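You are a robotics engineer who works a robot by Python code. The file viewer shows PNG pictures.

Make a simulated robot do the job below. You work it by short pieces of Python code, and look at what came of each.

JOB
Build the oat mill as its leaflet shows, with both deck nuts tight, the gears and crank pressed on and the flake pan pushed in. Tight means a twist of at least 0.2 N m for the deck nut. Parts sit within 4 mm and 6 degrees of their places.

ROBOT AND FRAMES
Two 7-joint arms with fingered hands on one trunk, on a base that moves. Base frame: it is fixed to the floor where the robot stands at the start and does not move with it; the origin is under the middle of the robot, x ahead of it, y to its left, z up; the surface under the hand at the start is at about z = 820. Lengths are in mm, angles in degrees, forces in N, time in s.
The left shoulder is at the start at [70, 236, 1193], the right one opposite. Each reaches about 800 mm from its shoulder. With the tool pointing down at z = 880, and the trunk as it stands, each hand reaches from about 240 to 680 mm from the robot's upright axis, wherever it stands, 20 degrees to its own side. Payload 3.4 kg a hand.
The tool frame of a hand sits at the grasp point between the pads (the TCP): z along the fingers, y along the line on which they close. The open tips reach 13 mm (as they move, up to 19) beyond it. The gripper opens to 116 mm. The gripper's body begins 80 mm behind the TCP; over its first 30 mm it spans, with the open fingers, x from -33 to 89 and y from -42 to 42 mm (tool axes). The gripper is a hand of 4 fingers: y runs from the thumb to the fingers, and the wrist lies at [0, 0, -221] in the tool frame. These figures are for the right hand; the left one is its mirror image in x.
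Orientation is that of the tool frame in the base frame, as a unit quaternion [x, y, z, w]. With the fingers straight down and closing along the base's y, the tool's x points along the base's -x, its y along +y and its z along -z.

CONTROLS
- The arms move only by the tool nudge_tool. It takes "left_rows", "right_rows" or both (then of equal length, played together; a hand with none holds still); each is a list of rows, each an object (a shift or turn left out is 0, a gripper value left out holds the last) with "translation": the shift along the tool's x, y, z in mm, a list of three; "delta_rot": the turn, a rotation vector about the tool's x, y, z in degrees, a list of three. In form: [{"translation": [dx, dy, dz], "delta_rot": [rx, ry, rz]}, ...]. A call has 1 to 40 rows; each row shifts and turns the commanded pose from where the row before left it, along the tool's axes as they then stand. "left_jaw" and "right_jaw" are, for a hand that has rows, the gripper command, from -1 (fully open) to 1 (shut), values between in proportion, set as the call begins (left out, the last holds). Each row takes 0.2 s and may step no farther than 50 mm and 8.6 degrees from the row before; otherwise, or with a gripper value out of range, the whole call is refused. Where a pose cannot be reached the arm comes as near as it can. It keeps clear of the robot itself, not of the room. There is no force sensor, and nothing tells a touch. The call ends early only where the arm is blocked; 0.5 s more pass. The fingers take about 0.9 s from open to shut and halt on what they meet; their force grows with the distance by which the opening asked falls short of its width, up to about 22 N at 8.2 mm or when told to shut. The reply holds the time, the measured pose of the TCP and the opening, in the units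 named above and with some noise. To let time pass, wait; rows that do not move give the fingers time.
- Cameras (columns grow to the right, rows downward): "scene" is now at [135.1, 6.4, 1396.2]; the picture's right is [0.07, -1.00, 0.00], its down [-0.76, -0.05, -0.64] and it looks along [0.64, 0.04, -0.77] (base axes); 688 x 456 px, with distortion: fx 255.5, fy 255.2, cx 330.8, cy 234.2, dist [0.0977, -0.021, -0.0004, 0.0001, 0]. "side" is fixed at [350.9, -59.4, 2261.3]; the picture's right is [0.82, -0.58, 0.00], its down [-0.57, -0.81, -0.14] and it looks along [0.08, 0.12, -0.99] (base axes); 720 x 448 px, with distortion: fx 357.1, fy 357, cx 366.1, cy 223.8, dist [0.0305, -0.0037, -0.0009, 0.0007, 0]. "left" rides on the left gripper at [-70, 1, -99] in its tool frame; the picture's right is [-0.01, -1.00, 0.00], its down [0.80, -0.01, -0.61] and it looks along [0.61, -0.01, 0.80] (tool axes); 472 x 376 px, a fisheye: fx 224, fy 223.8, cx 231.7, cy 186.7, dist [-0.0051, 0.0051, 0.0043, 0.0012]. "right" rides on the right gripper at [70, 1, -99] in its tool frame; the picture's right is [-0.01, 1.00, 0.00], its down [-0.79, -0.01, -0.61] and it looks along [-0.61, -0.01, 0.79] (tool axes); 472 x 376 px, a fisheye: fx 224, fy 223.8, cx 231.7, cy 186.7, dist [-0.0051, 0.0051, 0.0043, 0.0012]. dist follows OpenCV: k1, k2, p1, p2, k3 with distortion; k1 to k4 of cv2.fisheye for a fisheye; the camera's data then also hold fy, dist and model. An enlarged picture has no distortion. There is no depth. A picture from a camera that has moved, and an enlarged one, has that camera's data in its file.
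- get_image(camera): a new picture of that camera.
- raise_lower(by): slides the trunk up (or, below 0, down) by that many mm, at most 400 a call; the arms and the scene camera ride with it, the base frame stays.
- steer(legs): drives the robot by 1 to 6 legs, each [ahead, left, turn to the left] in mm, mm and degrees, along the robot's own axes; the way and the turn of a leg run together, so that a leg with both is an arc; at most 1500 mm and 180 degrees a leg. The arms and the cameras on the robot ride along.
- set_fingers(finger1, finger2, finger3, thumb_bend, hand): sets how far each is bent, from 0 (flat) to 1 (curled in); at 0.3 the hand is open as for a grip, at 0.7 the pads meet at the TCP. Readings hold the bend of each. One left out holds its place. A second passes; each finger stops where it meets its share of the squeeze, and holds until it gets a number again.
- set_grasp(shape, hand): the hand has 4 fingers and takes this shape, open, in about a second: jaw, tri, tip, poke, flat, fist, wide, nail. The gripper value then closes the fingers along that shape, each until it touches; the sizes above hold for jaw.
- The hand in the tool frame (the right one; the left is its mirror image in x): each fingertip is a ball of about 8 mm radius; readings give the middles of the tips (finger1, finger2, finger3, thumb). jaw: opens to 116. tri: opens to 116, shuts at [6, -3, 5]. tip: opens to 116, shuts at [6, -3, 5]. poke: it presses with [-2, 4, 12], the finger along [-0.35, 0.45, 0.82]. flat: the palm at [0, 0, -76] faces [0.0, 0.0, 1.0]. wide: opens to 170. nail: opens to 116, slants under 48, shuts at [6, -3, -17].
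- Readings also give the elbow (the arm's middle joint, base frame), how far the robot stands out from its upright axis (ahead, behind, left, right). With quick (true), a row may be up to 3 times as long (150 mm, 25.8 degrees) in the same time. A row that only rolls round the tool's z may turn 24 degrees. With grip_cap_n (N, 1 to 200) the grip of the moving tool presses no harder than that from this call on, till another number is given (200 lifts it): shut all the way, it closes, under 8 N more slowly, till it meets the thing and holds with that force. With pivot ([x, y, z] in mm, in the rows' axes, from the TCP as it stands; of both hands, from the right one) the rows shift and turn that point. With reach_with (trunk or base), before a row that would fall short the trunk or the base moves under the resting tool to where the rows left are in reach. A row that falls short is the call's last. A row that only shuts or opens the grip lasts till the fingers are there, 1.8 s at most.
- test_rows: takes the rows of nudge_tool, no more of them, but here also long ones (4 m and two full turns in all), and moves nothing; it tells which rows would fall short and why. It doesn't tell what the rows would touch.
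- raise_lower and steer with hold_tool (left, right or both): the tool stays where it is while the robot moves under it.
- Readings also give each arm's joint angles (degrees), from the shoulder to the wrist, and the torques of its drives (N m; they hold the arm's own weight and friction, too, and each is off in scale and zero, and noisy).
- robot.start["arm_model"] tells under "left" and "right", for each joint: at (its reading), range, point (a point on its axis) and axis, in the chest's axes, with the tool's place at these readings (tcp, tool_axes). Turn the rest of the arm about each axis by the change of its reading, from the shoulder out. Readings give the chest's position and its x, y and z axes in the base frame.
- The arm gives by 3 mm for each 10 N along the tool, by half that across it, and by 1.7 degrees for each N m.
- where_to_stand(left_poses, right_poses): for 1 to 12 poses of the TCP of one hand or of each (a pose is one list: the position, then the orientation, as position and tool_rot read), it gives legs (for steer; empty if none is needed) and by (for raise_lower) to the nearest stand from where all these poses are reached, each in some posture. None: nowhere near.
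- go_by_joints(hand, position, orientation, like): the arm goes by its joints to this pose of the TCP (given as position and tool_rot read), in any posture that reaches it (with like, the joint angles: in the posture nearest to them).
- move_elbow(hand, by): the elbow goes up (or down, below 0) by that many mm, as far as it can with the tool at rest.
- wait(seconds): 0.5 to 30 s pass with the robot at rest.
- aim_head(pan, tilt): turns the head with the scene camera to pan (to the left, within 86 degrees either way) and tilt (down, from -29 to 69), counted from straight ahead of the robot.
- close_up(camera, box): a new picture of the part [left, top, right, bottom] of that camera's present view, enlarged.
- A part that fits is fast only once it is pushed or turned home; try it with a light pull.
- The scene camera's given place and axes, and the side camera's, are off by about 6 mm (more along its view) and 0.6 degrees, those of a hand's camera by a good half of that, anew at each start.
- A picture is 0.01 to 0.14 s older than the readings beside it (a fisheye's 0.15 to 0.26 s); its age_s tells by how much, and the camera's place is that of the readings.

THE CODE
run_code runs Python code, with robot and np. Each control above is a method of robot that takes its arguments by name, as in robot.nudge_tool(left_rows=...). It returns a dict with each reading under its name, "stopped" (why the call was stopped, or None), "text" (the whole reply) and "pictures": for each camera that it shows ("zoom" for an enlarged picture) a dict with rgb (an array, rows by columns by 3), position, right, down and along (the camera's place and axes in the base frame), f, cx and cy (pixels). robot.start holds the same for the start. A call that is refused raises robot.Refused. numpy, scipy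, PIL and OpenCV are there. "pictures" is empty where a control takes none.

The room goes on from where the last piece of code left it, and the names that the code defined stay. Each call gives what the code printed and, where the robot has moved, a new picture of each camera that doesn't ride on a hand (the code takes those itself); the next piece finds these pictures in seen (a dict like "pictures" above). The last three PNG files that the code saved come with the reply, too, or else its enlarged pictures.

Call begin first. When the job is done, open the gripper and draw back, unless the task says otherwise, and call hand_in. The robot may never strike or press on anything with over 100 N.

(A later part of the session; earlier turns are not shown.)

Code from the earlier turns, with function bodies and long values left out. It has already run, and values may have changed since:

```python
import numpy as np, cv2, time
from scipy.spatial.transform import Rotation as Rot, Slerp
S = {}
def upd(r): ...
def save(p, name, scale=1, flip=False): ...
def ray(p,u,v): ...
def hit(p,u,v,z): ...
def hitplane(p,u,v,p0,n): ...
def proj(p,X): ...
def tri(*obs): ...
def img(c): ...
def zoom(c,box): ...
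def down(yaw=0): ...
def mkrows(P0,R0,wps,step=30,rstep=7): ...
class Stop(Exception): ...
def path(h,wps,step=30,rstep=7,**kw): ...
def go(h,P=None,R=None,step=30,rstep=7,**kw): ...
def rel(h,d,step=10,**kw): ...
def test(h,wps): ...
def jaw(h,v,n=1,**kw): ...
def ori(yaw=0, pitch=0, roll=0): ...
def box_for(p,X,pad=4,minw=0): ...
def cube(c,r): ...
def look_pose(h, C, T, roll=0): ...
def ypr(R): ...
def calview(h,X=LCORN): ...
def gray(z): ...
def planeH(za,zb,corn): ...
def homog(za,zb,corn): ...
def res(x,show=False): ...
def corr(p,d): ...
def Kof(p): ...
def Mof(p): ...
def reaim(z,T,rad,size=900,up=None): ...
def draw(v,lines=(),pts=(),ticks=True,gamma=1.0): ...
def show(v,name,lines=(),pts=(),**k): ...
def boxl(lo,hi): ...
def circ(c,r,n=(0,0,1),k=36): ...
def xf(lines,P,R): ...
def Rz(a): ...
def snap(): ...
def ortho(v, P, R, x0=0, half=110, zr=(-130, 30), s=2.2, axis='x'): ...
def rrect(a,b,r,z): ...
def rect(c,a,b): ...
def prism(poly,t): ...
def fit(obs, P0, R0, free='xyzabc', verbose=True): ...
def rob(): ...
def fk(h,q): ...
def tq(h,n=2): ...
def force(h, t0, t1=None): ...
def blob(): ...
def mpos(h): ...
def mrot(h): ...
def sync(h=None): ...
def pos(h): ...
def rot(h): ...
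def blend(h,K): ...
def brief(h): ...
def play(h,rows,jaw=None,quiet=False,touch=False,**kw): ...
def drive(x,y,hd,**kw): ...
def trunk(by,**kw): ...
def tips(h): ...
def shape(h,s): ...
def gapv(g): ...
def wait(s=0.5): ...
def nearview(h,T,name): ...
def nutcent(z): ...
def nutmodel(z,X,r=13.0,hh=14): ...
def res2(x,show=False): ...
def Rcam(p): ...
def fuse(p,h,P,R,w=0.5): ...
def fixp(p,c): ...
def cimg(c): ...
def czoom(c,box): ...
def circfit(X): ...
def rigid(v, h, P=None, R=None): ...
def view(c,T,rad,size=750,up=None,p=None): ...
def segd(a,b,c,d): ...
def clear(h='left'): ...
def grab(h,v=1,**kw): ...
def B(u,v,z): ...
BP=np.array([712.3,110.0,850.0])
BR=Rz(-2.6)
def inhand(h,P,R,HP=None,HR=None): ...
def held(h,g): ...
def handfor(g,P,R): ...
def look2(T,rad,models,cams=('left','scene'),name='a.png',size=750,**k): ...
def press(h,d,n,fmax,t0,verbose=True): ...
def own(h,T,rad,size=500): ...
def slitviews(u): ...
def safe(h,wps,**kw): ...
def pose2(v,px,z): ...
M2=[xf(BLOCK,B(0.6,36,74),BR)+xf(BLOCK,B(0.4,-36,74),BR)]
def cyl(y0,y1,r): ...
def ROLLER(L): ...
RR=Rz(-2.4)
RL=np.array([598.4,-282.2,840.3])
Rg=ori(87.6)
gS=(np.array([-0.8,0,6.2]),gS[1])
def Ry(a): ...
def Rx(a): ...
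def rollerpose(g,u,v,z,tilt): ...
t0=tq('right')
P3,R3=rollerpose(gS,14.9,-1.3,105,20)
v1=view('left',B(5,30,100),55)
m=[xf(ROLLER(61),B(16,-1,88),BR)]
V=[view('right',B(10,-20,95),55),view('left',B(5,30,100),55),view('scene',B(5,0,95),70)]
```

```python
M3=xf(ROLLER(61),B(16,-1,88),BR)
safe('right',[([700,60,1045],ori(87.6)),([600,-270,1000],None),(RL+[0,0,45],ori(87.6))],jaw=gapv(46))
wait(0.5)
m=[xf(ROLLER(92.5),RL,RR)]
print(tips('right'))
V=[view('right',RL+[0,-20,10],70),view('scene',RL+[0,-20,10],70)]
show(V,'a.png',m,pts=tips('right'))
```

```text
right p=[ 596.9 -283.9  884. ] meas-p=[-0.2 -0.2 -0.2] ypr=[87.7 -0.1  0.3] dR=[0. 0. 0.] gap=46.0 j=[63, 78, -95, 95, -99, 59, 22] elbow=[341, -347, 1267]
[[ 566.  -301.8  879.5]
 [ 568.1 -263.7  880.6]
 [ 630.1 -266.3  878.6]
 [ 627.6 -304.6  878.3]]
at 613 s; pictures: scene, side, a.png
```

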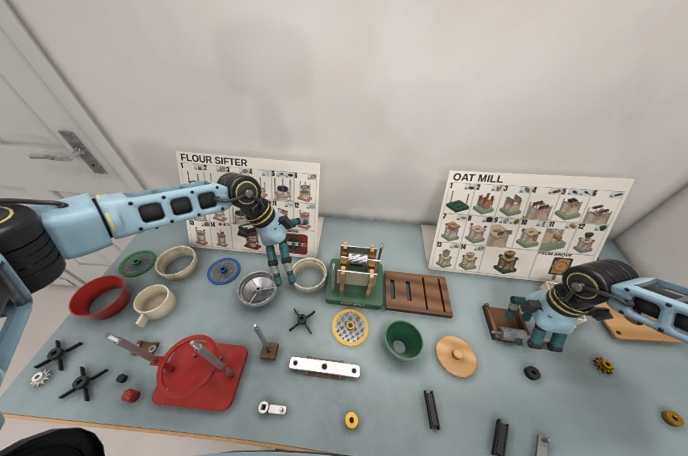

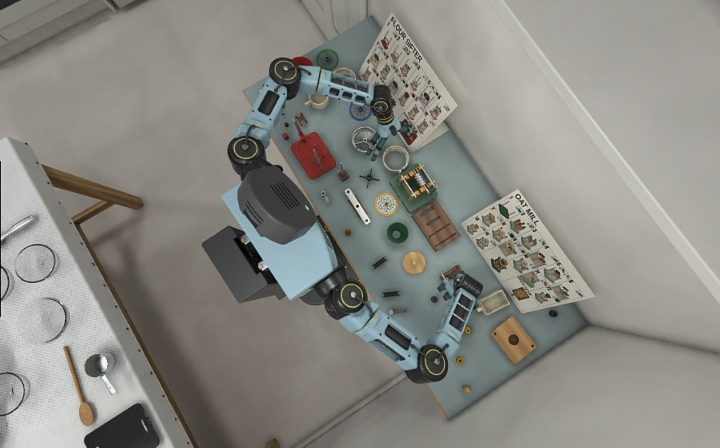

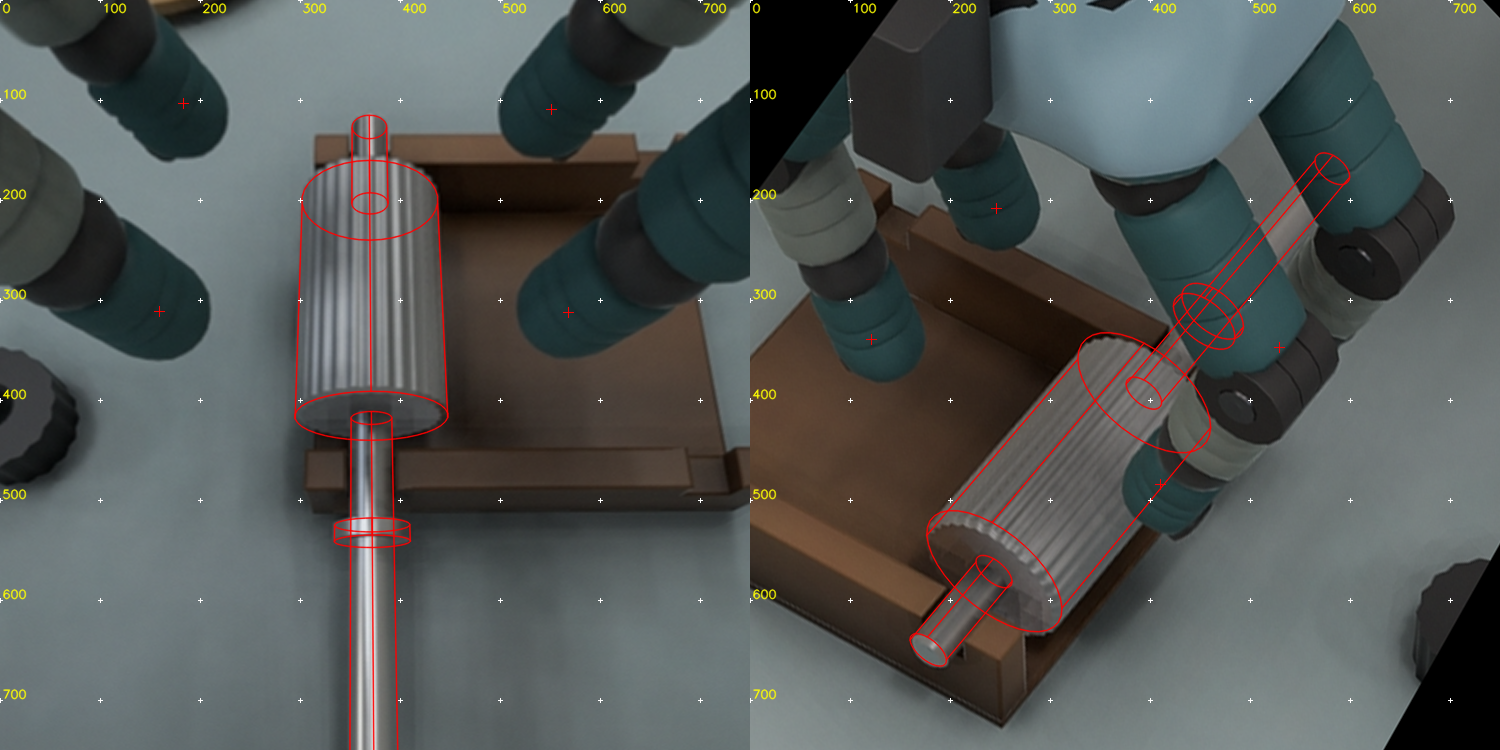

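```python
go('right',RL+[-0.2,0,20],Rg,step=15,quiet=True); t0=tq('right',1)
go('right',RL+[-0.2,0,6.7],Rg,step=6); print(force('right',t0,tq('right',1)))
grab('right',grip_cap_n=16)
gL=inhand('right',RL,RR); print(gL[0])
go('right',pos('right')+[0,0,14.5],step=5); t1=tq('right',1); print(force('right',t0,t1))
go('right',pos('right')+[0,0,40],step=10)
m=[xf(ROLLER(92.5),*held('right',gL))]
V=[view('right',held('right',gL)[0]+[0,-25,0],75),view('scene',held('right',gL)[0]+[0,-20,0],75)]
show(V,'a.png',m,pts=tips('right')); print(S['right_fingertips'])
```

```text
right p=[ 598.3 -282.2  847. ] meas-p=[0.3 0.1 0.1] ypr=[87.6  0.1 -0.1] dR=[-0.2 -0.1 -0.1] gap=46.0 j=[60, 74, -96, 91, -101, 55, 23] elbow=[355, -341, 1246]
(array([ 0.2,  0.3, -1.2]), -0.04)
gap 25.5 [[18.7, 19.8, 4.5], [-18.8, 19.6, 3.8], [-17.7, -19.0, 3.4], [19.2, -18.3, 3.6]] meas-p [ 0.2 -0.  -0.2]
[ 0.  -0.1  6.7]
right p=[ 598.4 -282.2  861.4] meas-p=[ 0.3 -0.1 -0.4] ypr=[87.5  0.2 -0.1] dR=[-0.2 -0.1 -0.1] gap=25.5 j=[61, 76, -95, 94, -101, 57, 24] elbow=[351, -342, 1252]
(array([0.3, 0.3, 2.6]), -0.03)
right p=[ 598.5 -282.1  901.5] meas-p=[0.  0.4 0.4] ypr=[87.5  0.2 -0.1] dR=[-0.1 -0.1 -0. ] gap=25.5 j=[64, 80, -92, 99, -100, 63, 24] elbow=[336, -351, 1268]
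[[18.7, 19.8, 4.5], [-18.8, 19.6, 3.8], [-17.7, -19.0, 3.4], [19.2, -18.3, 3.6]]
at 623 s; pictures: scene, side, a.png
```

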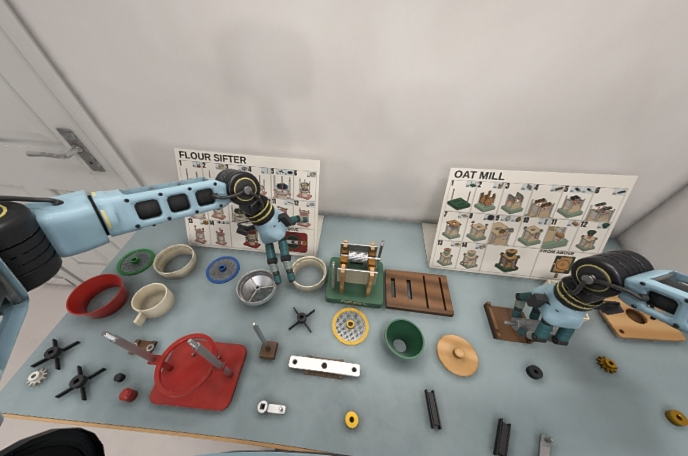

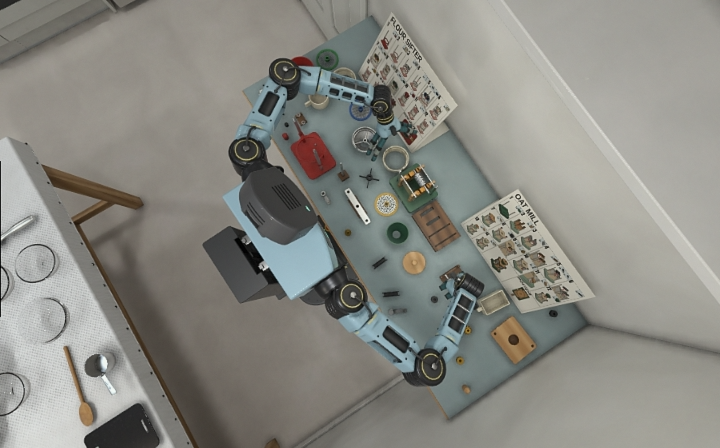

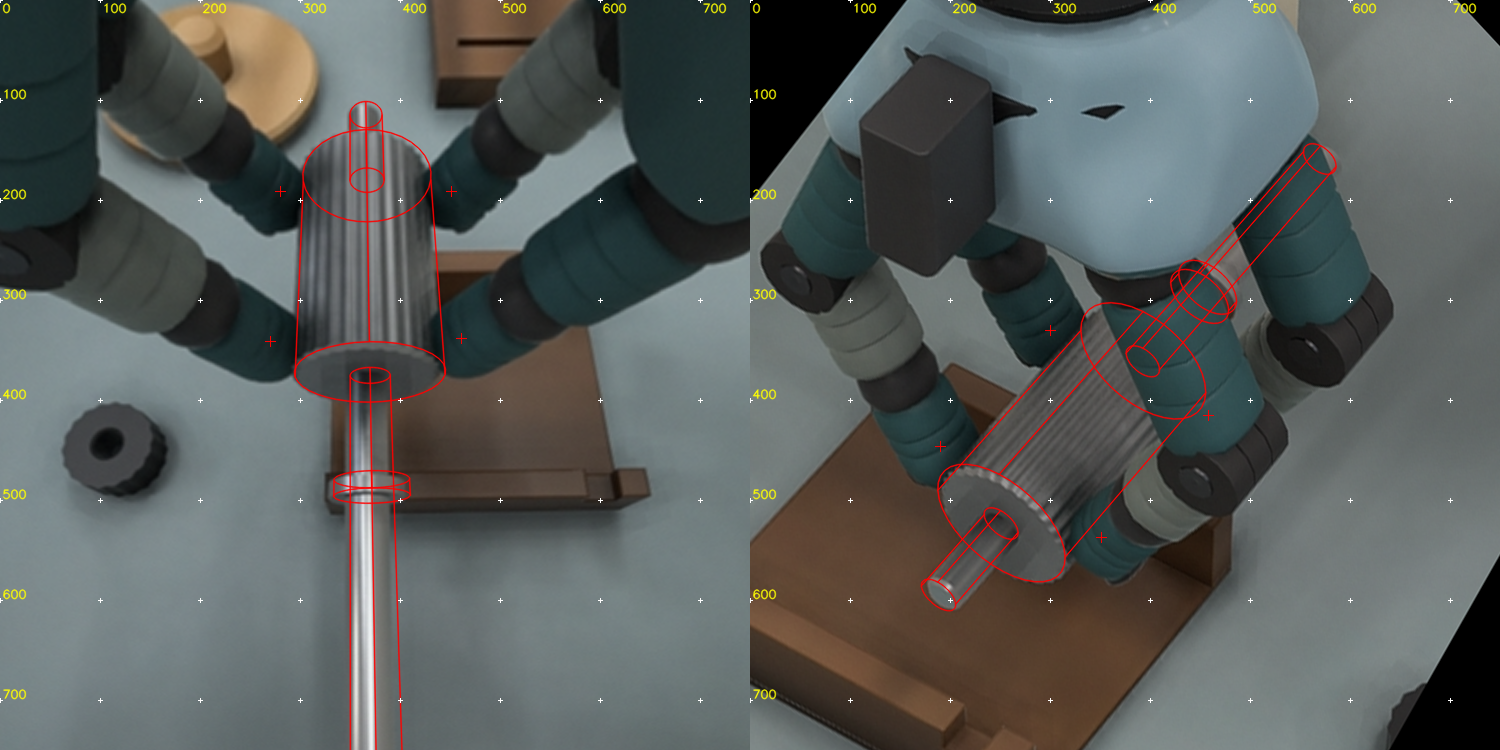

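```python
gL=(np.array([0,-0.3,7.0]),rot('right').inv()*Rz(-0.6)*rot('right')*gL[1])
def rollerpose(g,u,v,z,tilt):
    HR=BR*Ry(-tilt)*ori(90); ax=(HR*g[1]).apply([0,1,0]); tgt=BR.apply([0,1,0])
    HR=Rot.from_rotvec(np.cross(ax,tgt))*HR
    return B(u,v,z)-HR.apply(g[0]),HR
P1,R1=rollerpose(gL,-15,-1.3,175,-12); P2,R2=rollerpose(gL,-15,-1.3,122,-12)
safe('right',[([600,-275,1030],None),(P1,R1),(P2,R2)],step=25)
t0=tq('right')
m=[xf(ROLLER(92.5),*held('right',gL)),M2[0] if isinstance(M2[0],list) else M2]
V=[view('right',B(-15,-45,110),50),view('left',B(-5,30,105),55),view('scene',B(-15,-20,105),75)]
show(V[:2],'a.png',m); show(V[2],'b.png',m)
```

```text
right p=[698.9 108.8 979.5] meas-p=[ 0.1 -0.1  0.1] ypr=[88.  -0.3 12. ] dR=[0. 0. 0.] gap=25.0 j=[76, 12, -87, 64, -93, 91, 54] elbow=[534, -117, 1234]
at 630 s; pictures: scene, side, a.png, b.png
```

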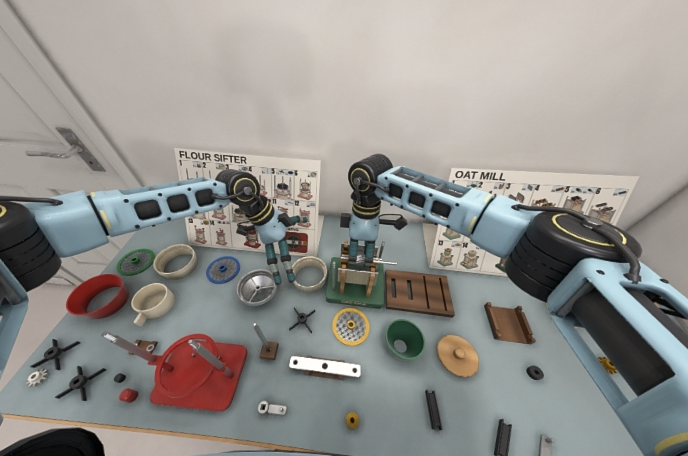

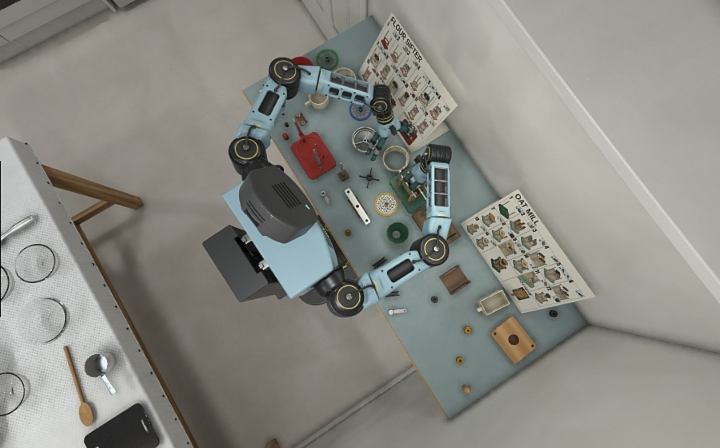

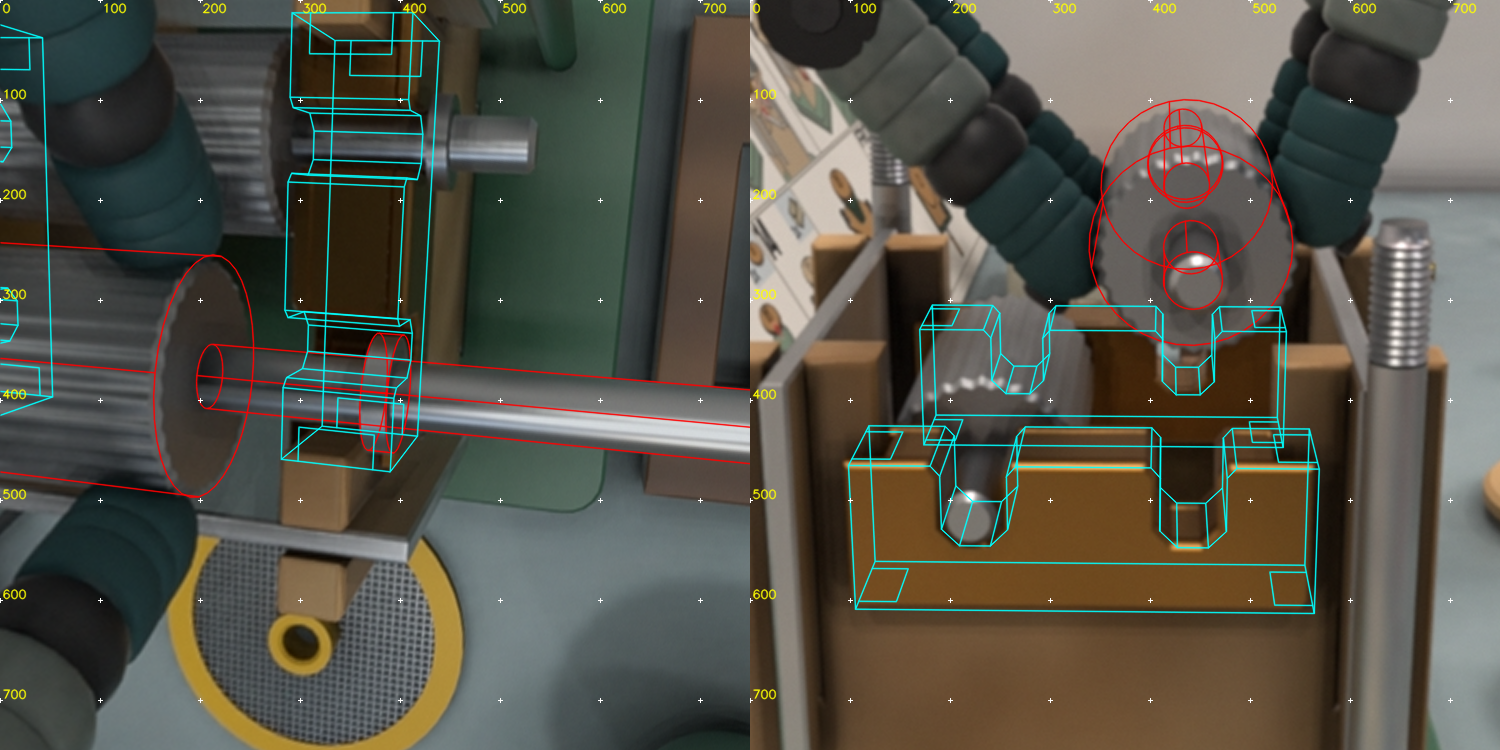

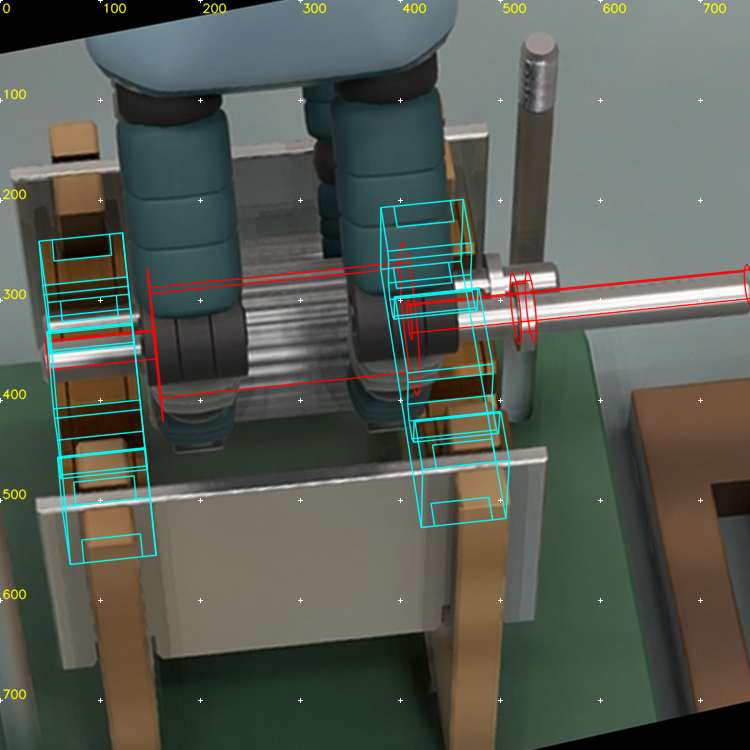

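```python
for z in (118,115,113,111.5):
    P3,R3=rollerpose(gL,-14.0,-1.5,z,-11); go('right',P3,R3,step=4,touch=True,quiet=True); F,tw=force('right',t0,tq('right',1)); print(z,F,tw,mpos('right')-pos('right'))
    if F[2]<-2.2: break
m=[xf(ROLLER(92.5),*held('right',gL)),M2[0] if isinstance(M2[0],list) else M2]
V=[view('right',B(-10,-40,100),35),view('left',B(-5,30,105),50),view('scene',B(-15,-38,105),35)]
show(V[:2],'a.png',m); show(V[:2],'b.png'); show(V[2],'c.png',m)
```

```text
118 [ 0.  -0.1 -0. ] 0.04 [-0.1  1.8 -0.8]
115 [ 0.3 -0.3  0.2] 0.0 [-0.1  0.   0.3]
113 [ 0.1 -0.2 -0.3] -0.02 [-0.8  1.4  0.4]
111.5 [-0.  -0.2  0.4] 0.0 [-0.7  0.4 -0.6]
at 635 s; pictures: scene, side, a.png, b.png, c.png
```

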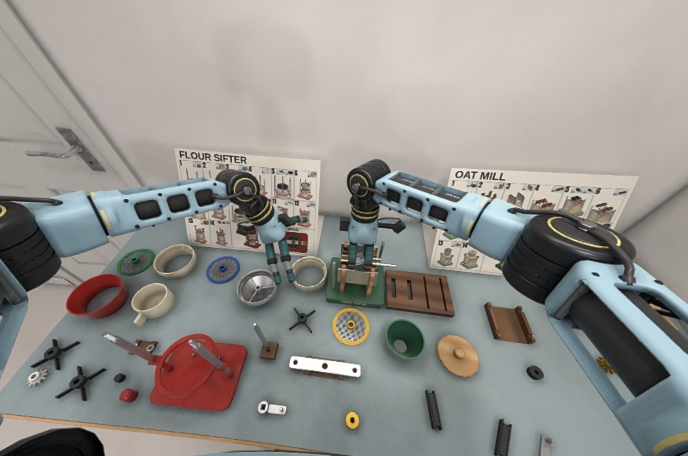

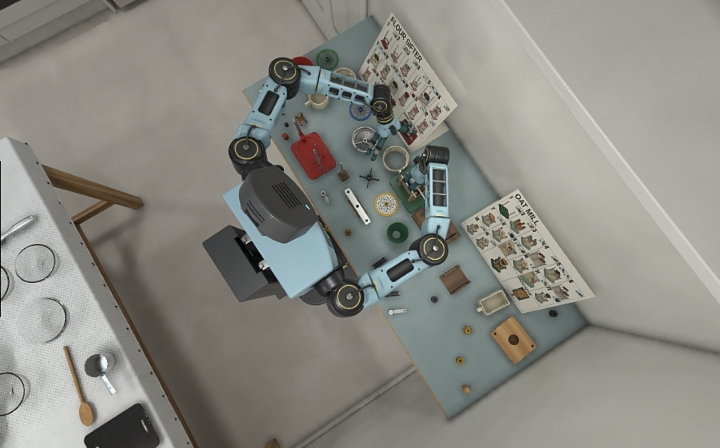

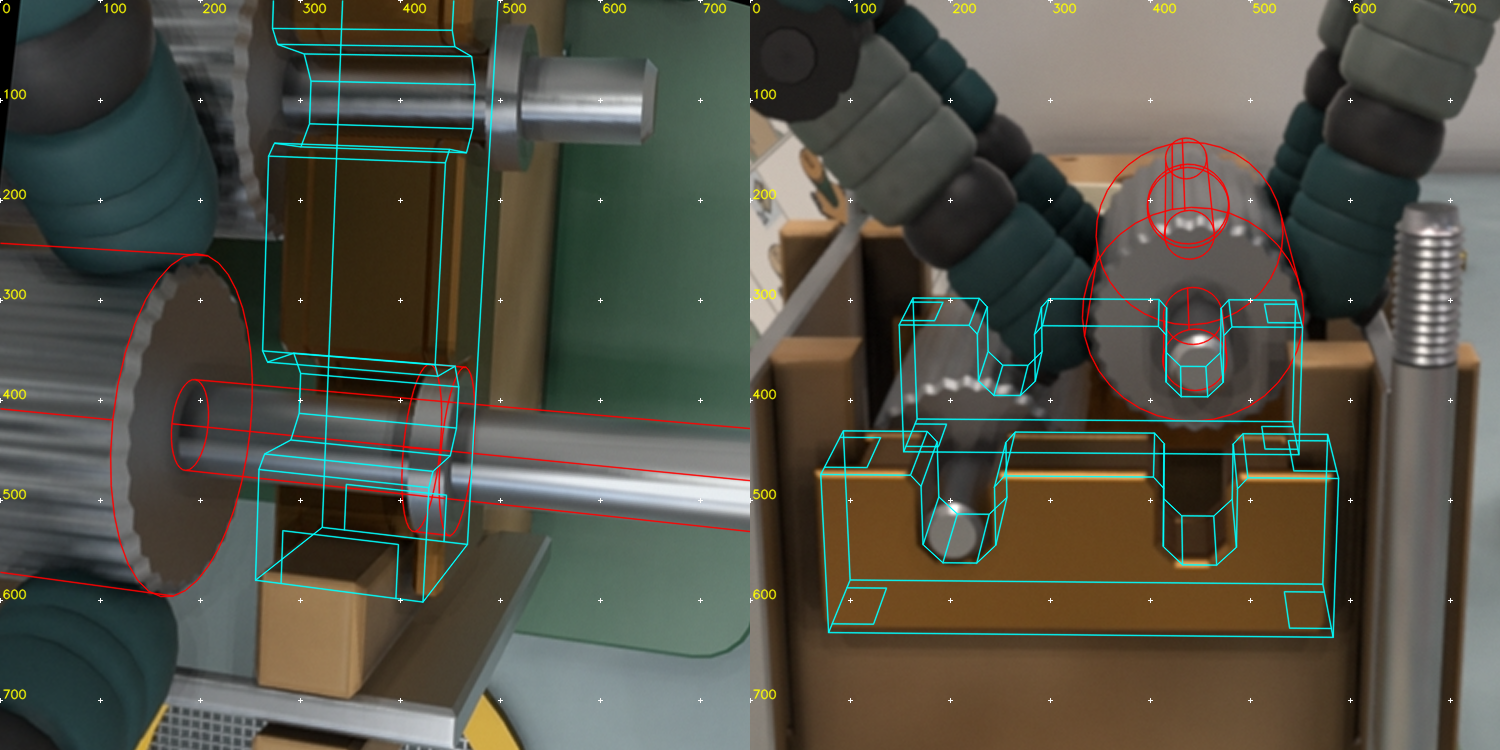

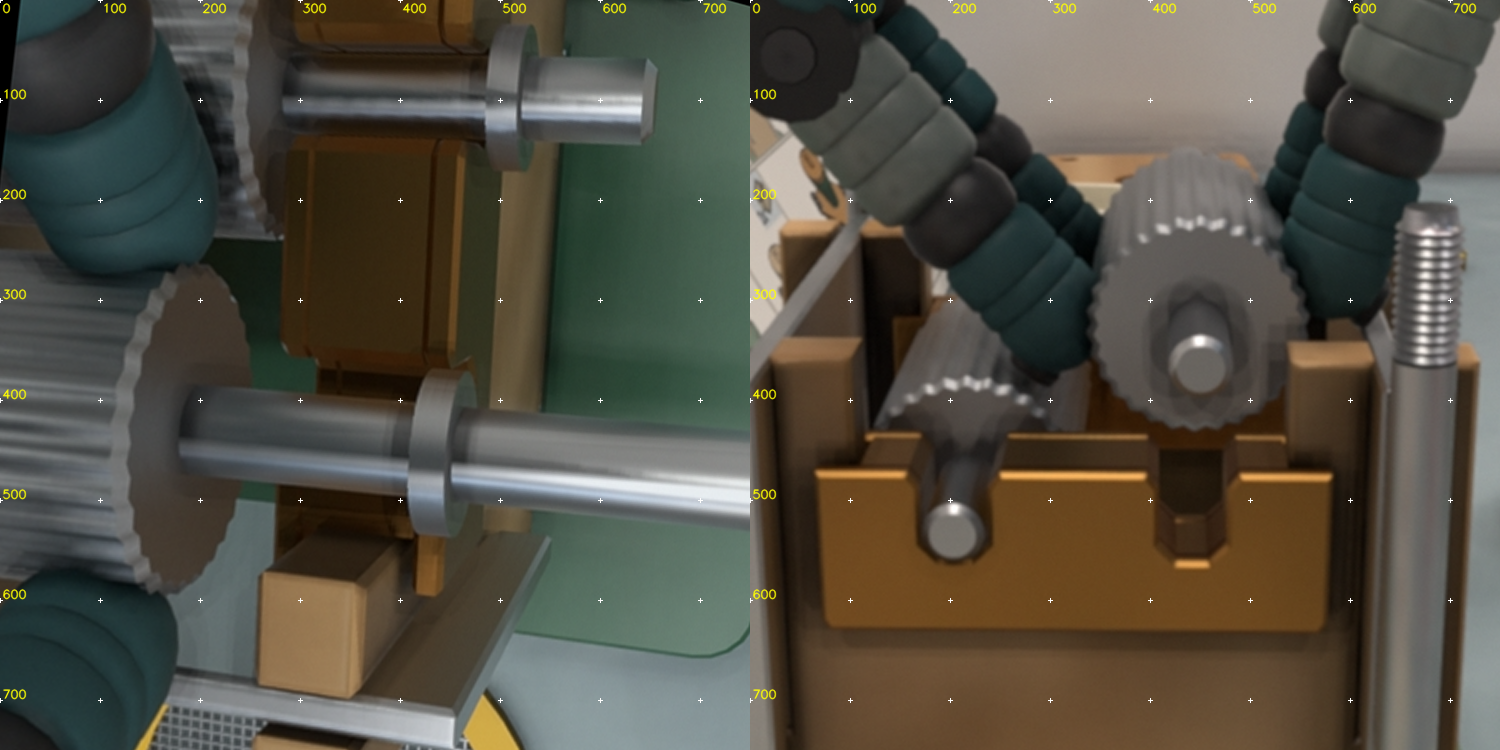

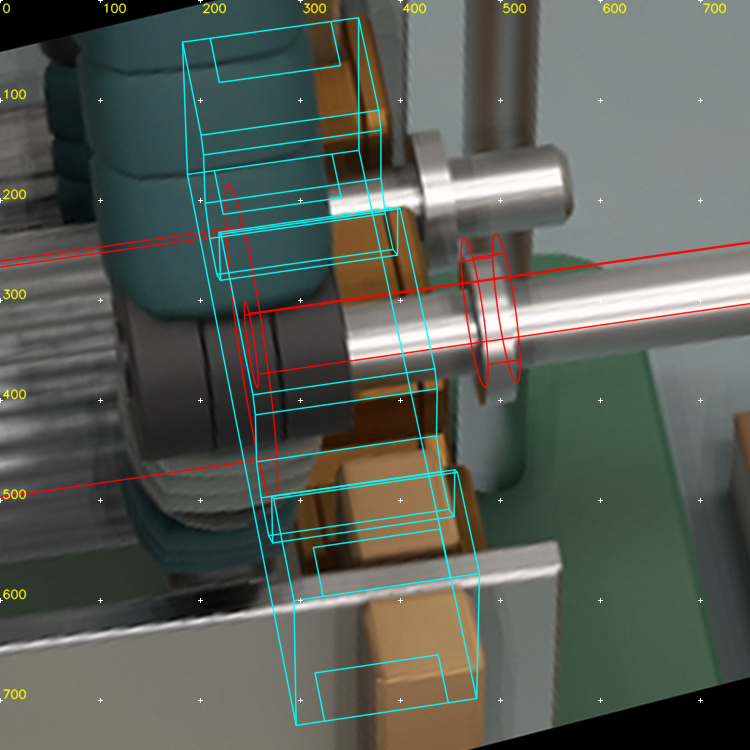

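```python
def toB(X): return BR.inv().apply(np.array(X)-BP)
v=V[0]
print('collar top inner',toB(hit(v,410,450,850+117.3)),'outer',toB(hit(v,446,452,850+117.3)))
print('body top end',toB(hit(v,131,420,850+125.3)))
print('block outer',toB(hit(v,459,300,850+96)),'inner',toB(hit(v,283,300,850+96)))
print('rear collar inner',toB(hit(v,487,105,850+95)),'rear body',toB(hit(v,247,110,850+103)))
print(toB(v['position']))
```

```text
collar top inner [-13.1 -47.8 117.3] outer [-13.  -50.7 117.3]
body top end [-11.2 -27.6 125.3]
block outer [ -2.8 -46.8  96. ] inner [ -4.  -29.3  96. ]
rear collar inner [ 15.3 -48.2  95. ] rear body [ 13.7 -27.7 103. ]
[  7.1 -70.4 212.2]
at 635 s; pictures: none, as the robot has not moved
```

```python
P3,R3=rollerpose(gL,-13.2,-2.0,116,-11); go('right',P3,R3,step=4,touch=True,quiet=True)
P3,R3=rollerpose(gL,-13.2,-2.0,112,-11); go('right',P3,R3,step=4,touch=True,quiet=True); print(force('right',t0,tq('right',1)))
v0=view('left',B(-5,30,105),50)
jaw('right',gapv(34),n=3,touch=True); 
v1=view('left',B(-5,30,105),50)
print(force('right',t0,tq('right',1)))
go('right',pos('right')+BR.apply([0,0,12]),step=6,quiet=True)
go('right',pos('right')+BR.apply([10,0,60]),ori(87.4),step=15)
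m=[xf(ROLLER(92.5),B(-15,-1.5,88),BR),M3]
V=[view('right',B(0,-20,95),65),view('scene',B(0,-10,95),80)]
show(V,'a.png',m); show([v0,v1],'b.png')
```

```text
(array([ 0.4, -0.2,  0.5]), 0.03)
right p=[700.1 108.6 968.9] meas-p=[-1.4  0.7  1.1] ypr=[88.  0. 11.] dR=[-0.1 -0.   0. ] gap=33.7 j=[75, 12, -88, 64, -94, 90, 54] elbow=[533, -114, 1231]
(array([ 2.3,  0.6, -5.5]), 0.04)
right p=[ 709.7  108.3 1040.2] meas-p=[-0.5 -0.  -0.5] ypr=[87.4  0.   0. ] dR=[-0. -0.  0.] gap=34.6 j=[82, 18, -86, 80, -98, 90, 64] elbow=[534, -144, 1264]
at 641 s; pictures: scene, side, a.png, b.png
```

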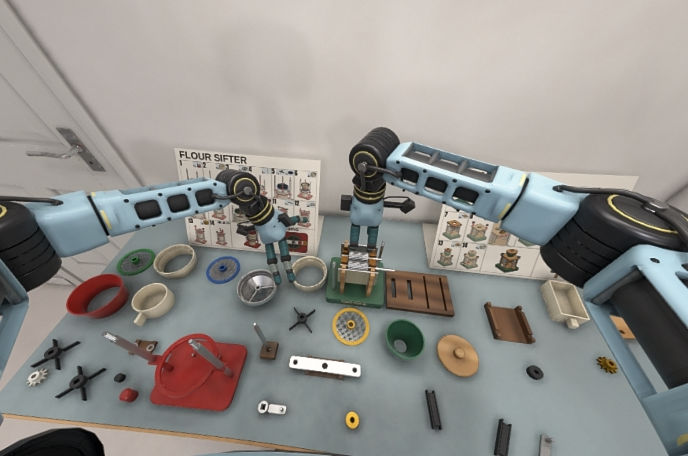

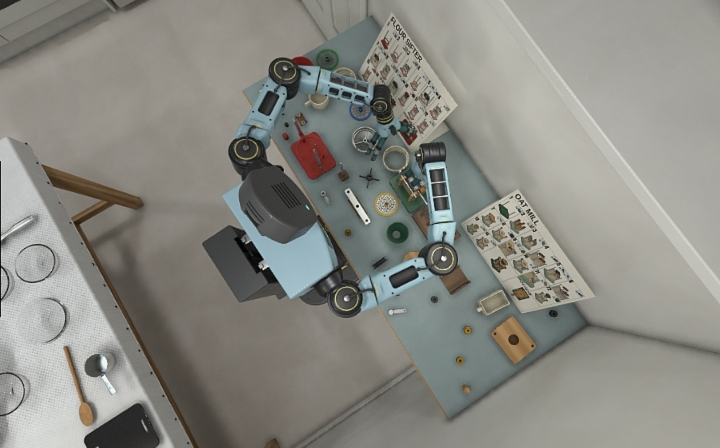

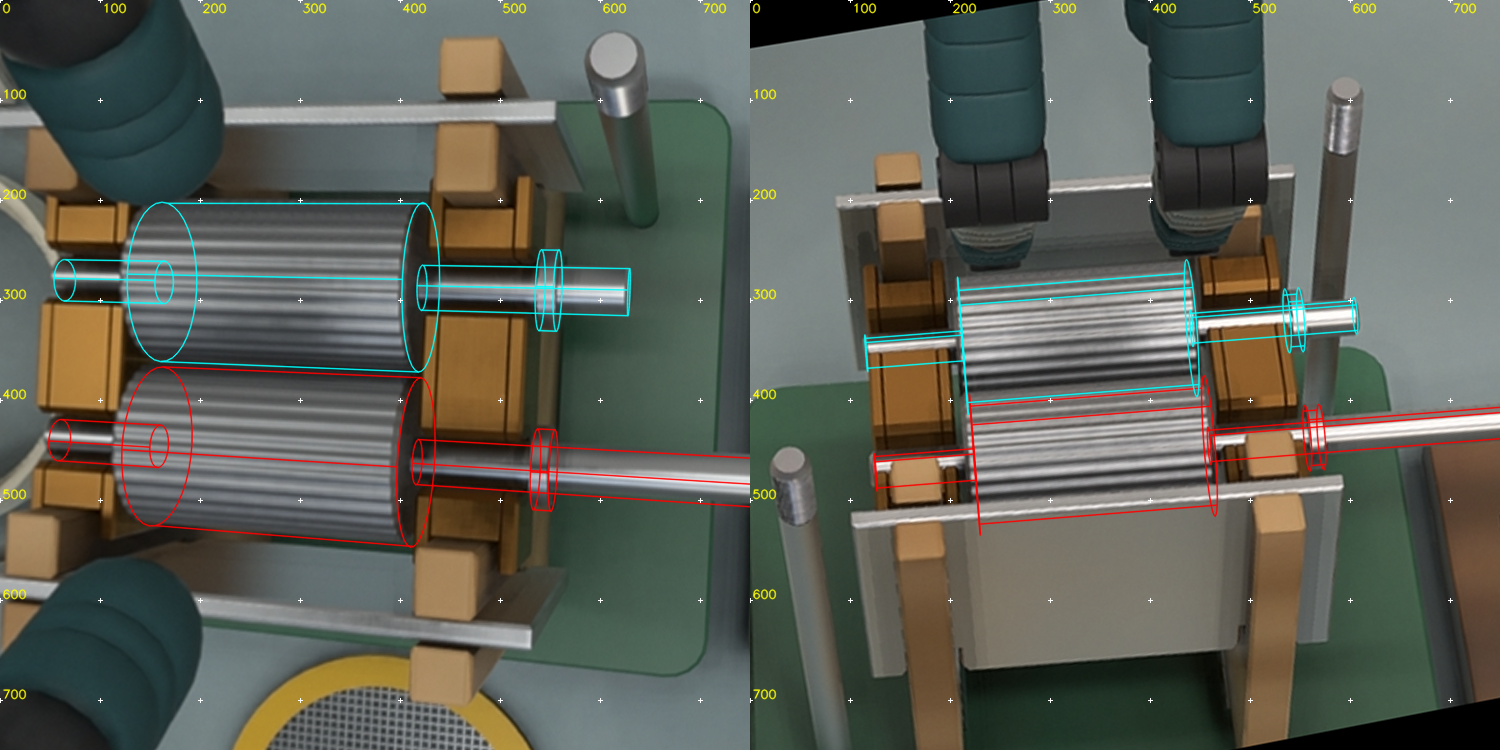

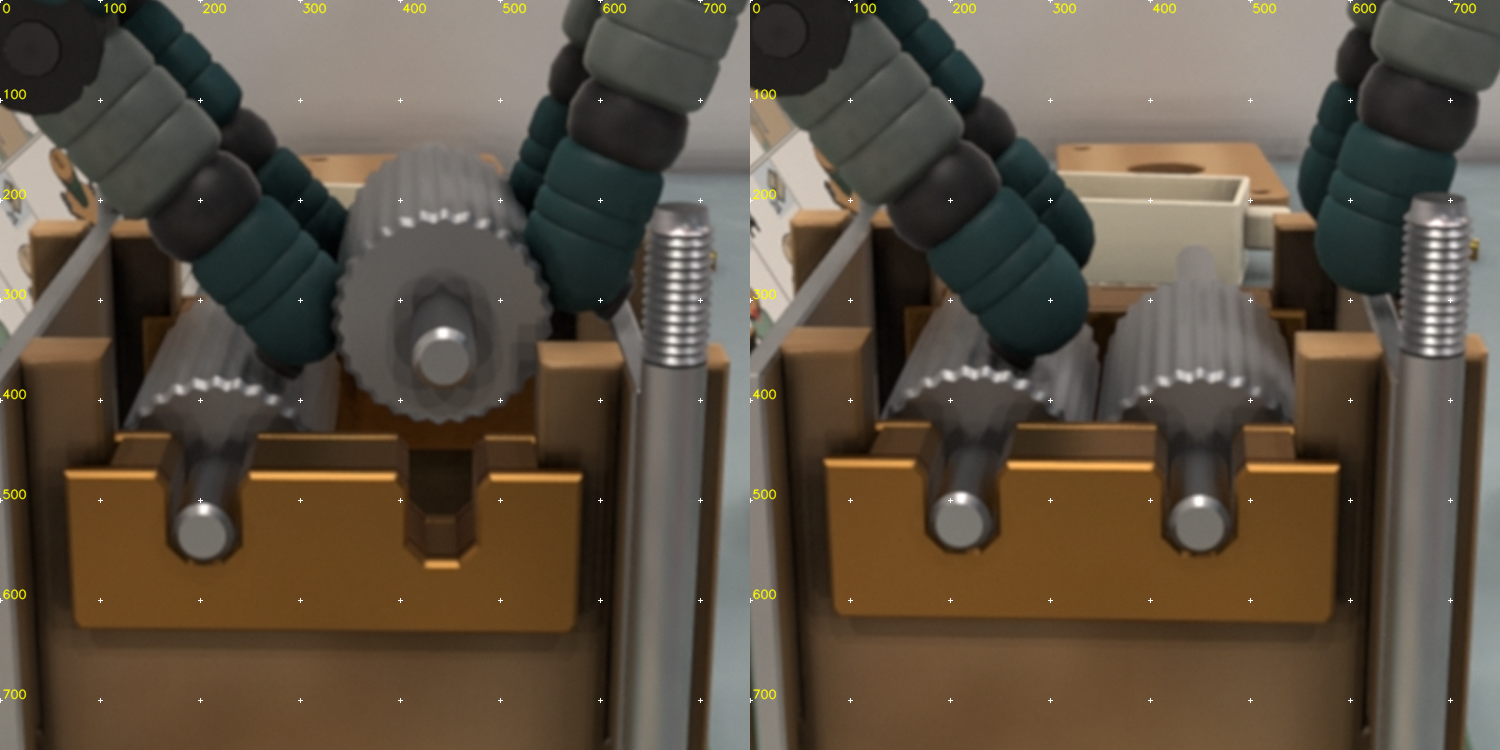

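```python
M3=xf(ROLLER(61),B(16,-1,88),BR)+xf(ROLLER(92.5),B(-15,-1.5,88),BR)
safe('right',[([600,40,1060],ori(60))])
p=cimg('scene'); 
z=zoom('scene',[520,175,640,255]); save(np.asarray(z['rgb']),'a.png')
V=[view('scene',[425,-58,828],50),view('scene',[393,-182,828],50)]
show(V,'b.png',gamma=0.6)
```

```text
right p=[ 601.4   40.3 1060.7] meas-p=[0.9 0.2 0.4] ypr=[60.   0.2 -0.1] dR=[-0.1 -0.   0. ] gap=34.6 j=[82, 41, -84, 117, -96, 93, 105] elbow=[488, -243, 1271]
at 643 s; pictures: scene, side, a.png, b.png
```

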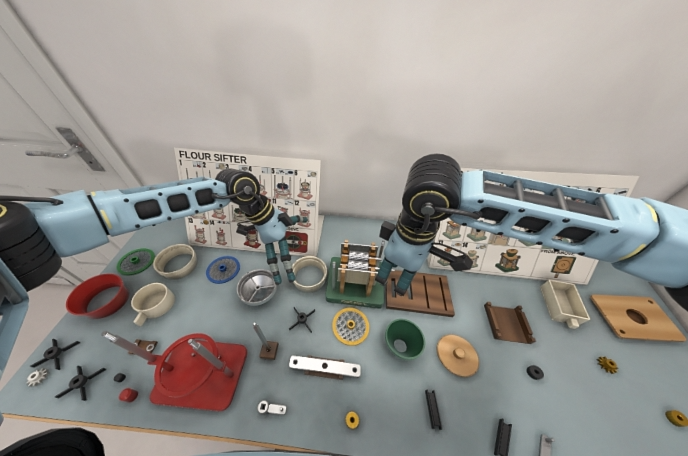

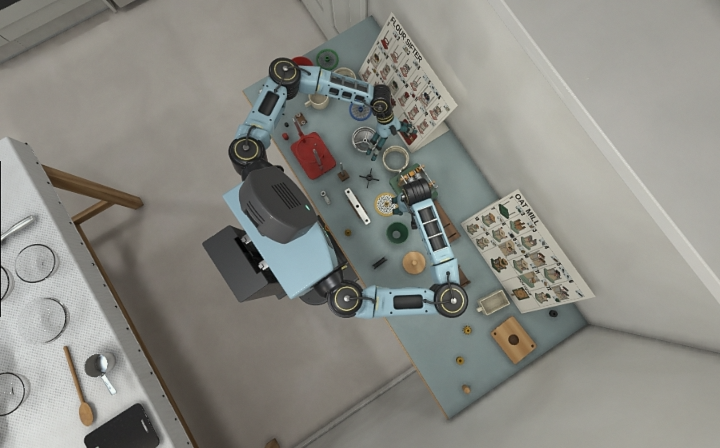

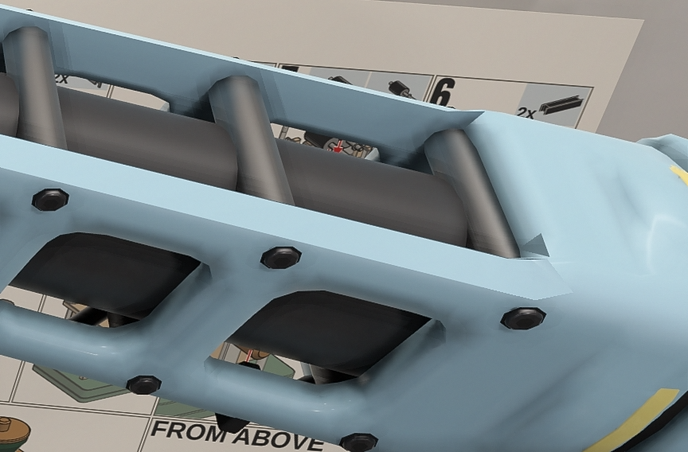

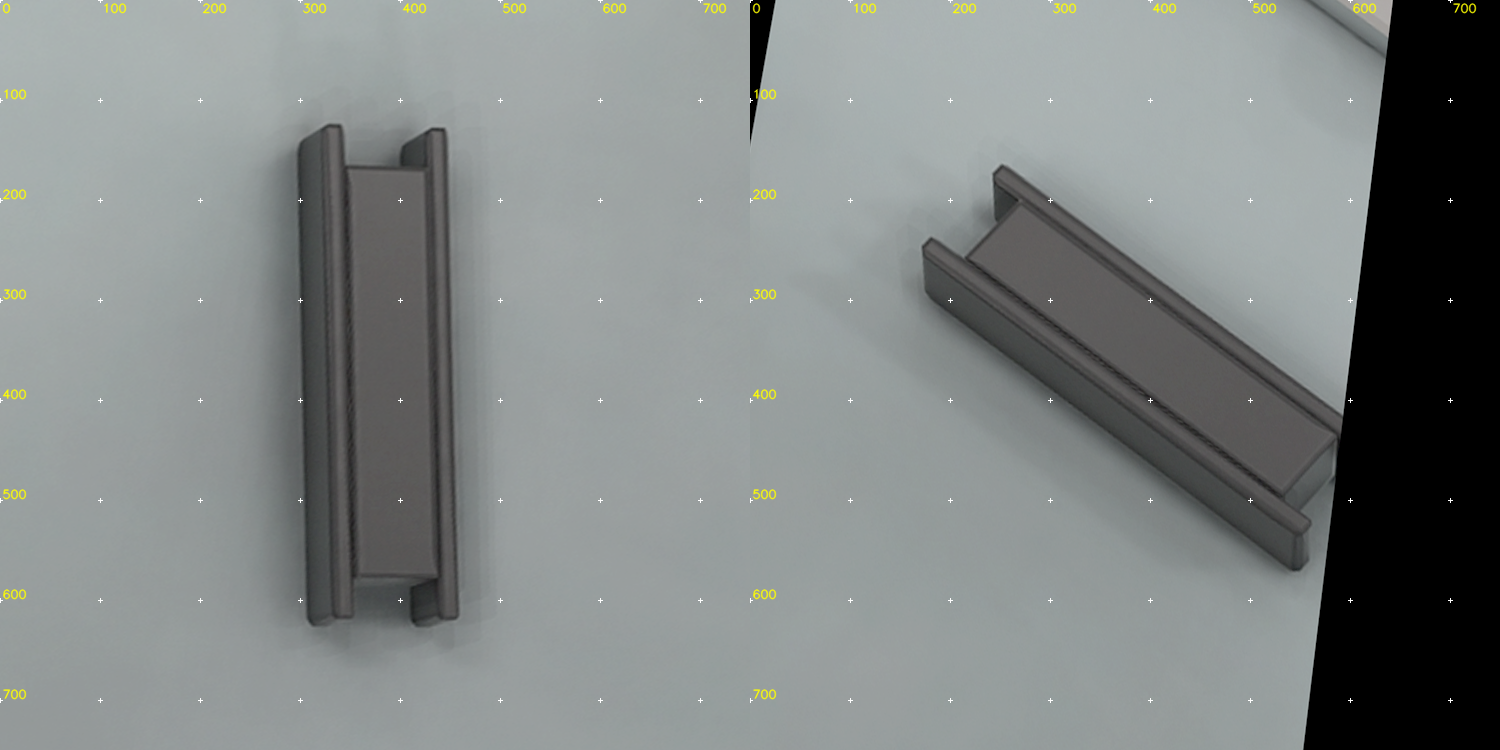

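```python
trunk(80)
C1=np.array([425.1,-58.8,820.])
safe('right',[([500,-40,1040],ori(140)),(C1+[0,0,75],ori(181.3))],jaw=gapv(36))
wait(0.5)
def CAP(h=14):
    return boxl([-32.5,-8.75,0],[32.5,8.75,h])+[rect([0,0,h],27.5,5.75)]
m=[xf(CAP(),C1,Rz(1.35))]
V=[view('right',C1+[0,0,8],50,up=np.array([1.,0,0])),view('scene',C1+[0,0,8],50)]
show(V,'a.png',m,gamma=0.6)
z=zoom('scene',[545,215,625,270]); save(np.asarray(z['rgb']),'b.png')
```

```text
chest [202.8, 152.1, 1378.2] None
right p=[425.  -56.8 893.8] meas-p=[-0.   0.2 -0.1] ypr=[-178.8    0.     0. ] dR=[-0. -0. -0.] gap=36.3 j=[57, 60, -119, 127, -145, 61, -4] elbow=[395, -310, 1283]
at 650 s; pictures: scene, side, a.png, b.png
```

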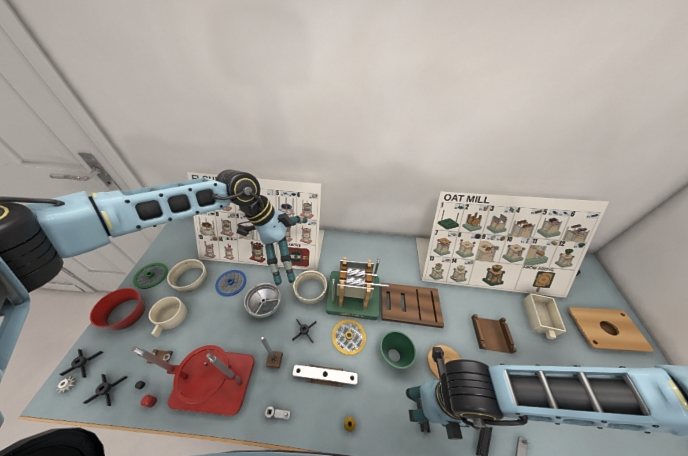

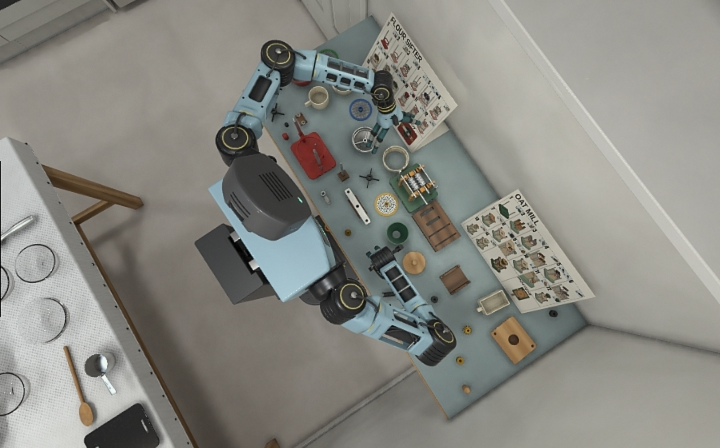

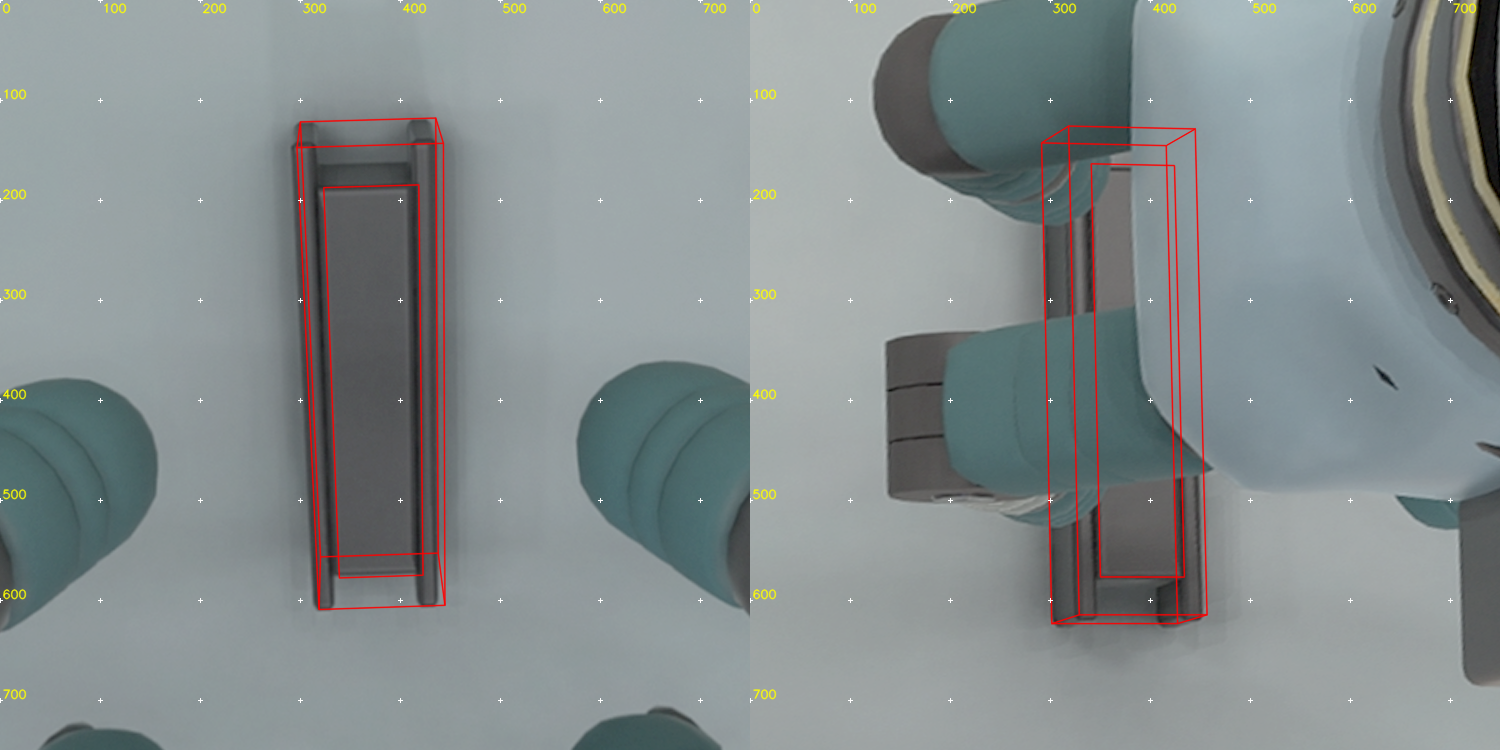

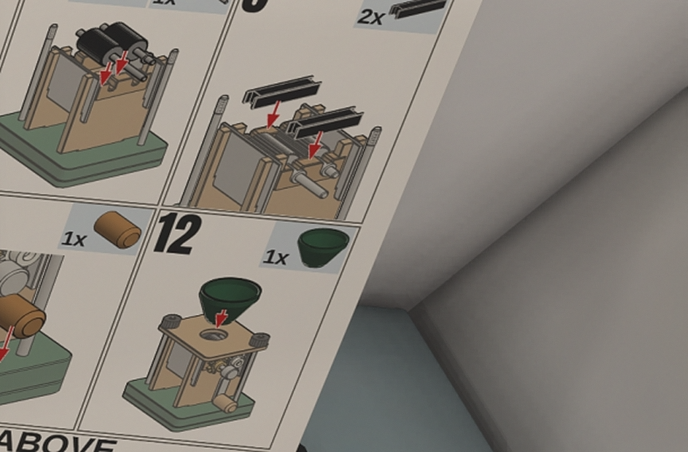

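```python
def leaf(px,py,rad,size=750):
    p=cimg('scene'); d=(np.array([(px-p['cx'])/p['f'],(py-p['cy'])/p['f'],1]))
    z=zoom('scene',[px-rad,py-rad*0.75,px+rad,py+rad*0.75]); return np.asarray(z['rgb']).astype(np.uint8)
ims=[leaf(444,246,20),leaf(468,249,20),leaf(491,251,20),leaf(515,253,20),leaf(541,256,20),leaf(441,272,20),leaf(462,274,20),leaf(495,276,22),leaf(540,280,22)]
print([i.shape for i in ims])
ims=[cv2.resize(i,(600,450),interpolation=cv2.INTER_CUBIC) for i in ims]
save(np.vstack([np.hstack(ims[0:2]),np.hstack(ims[2:4])]),'a.png'); save(np.vstack([np.hstack([ims[4],ims[6]]),np.hstack(ims[7:9])]),'b.png')
```

```text
[(452, 688, 3), (452, 688, 3), (452, 688, 3), (452, 688, 3), (452, 688, 3), (452, 688, 3), (452, 688, 3), (452, 688, 3), (452, 688, 3)]
at 650 s; pictures: a.png, b.png
```

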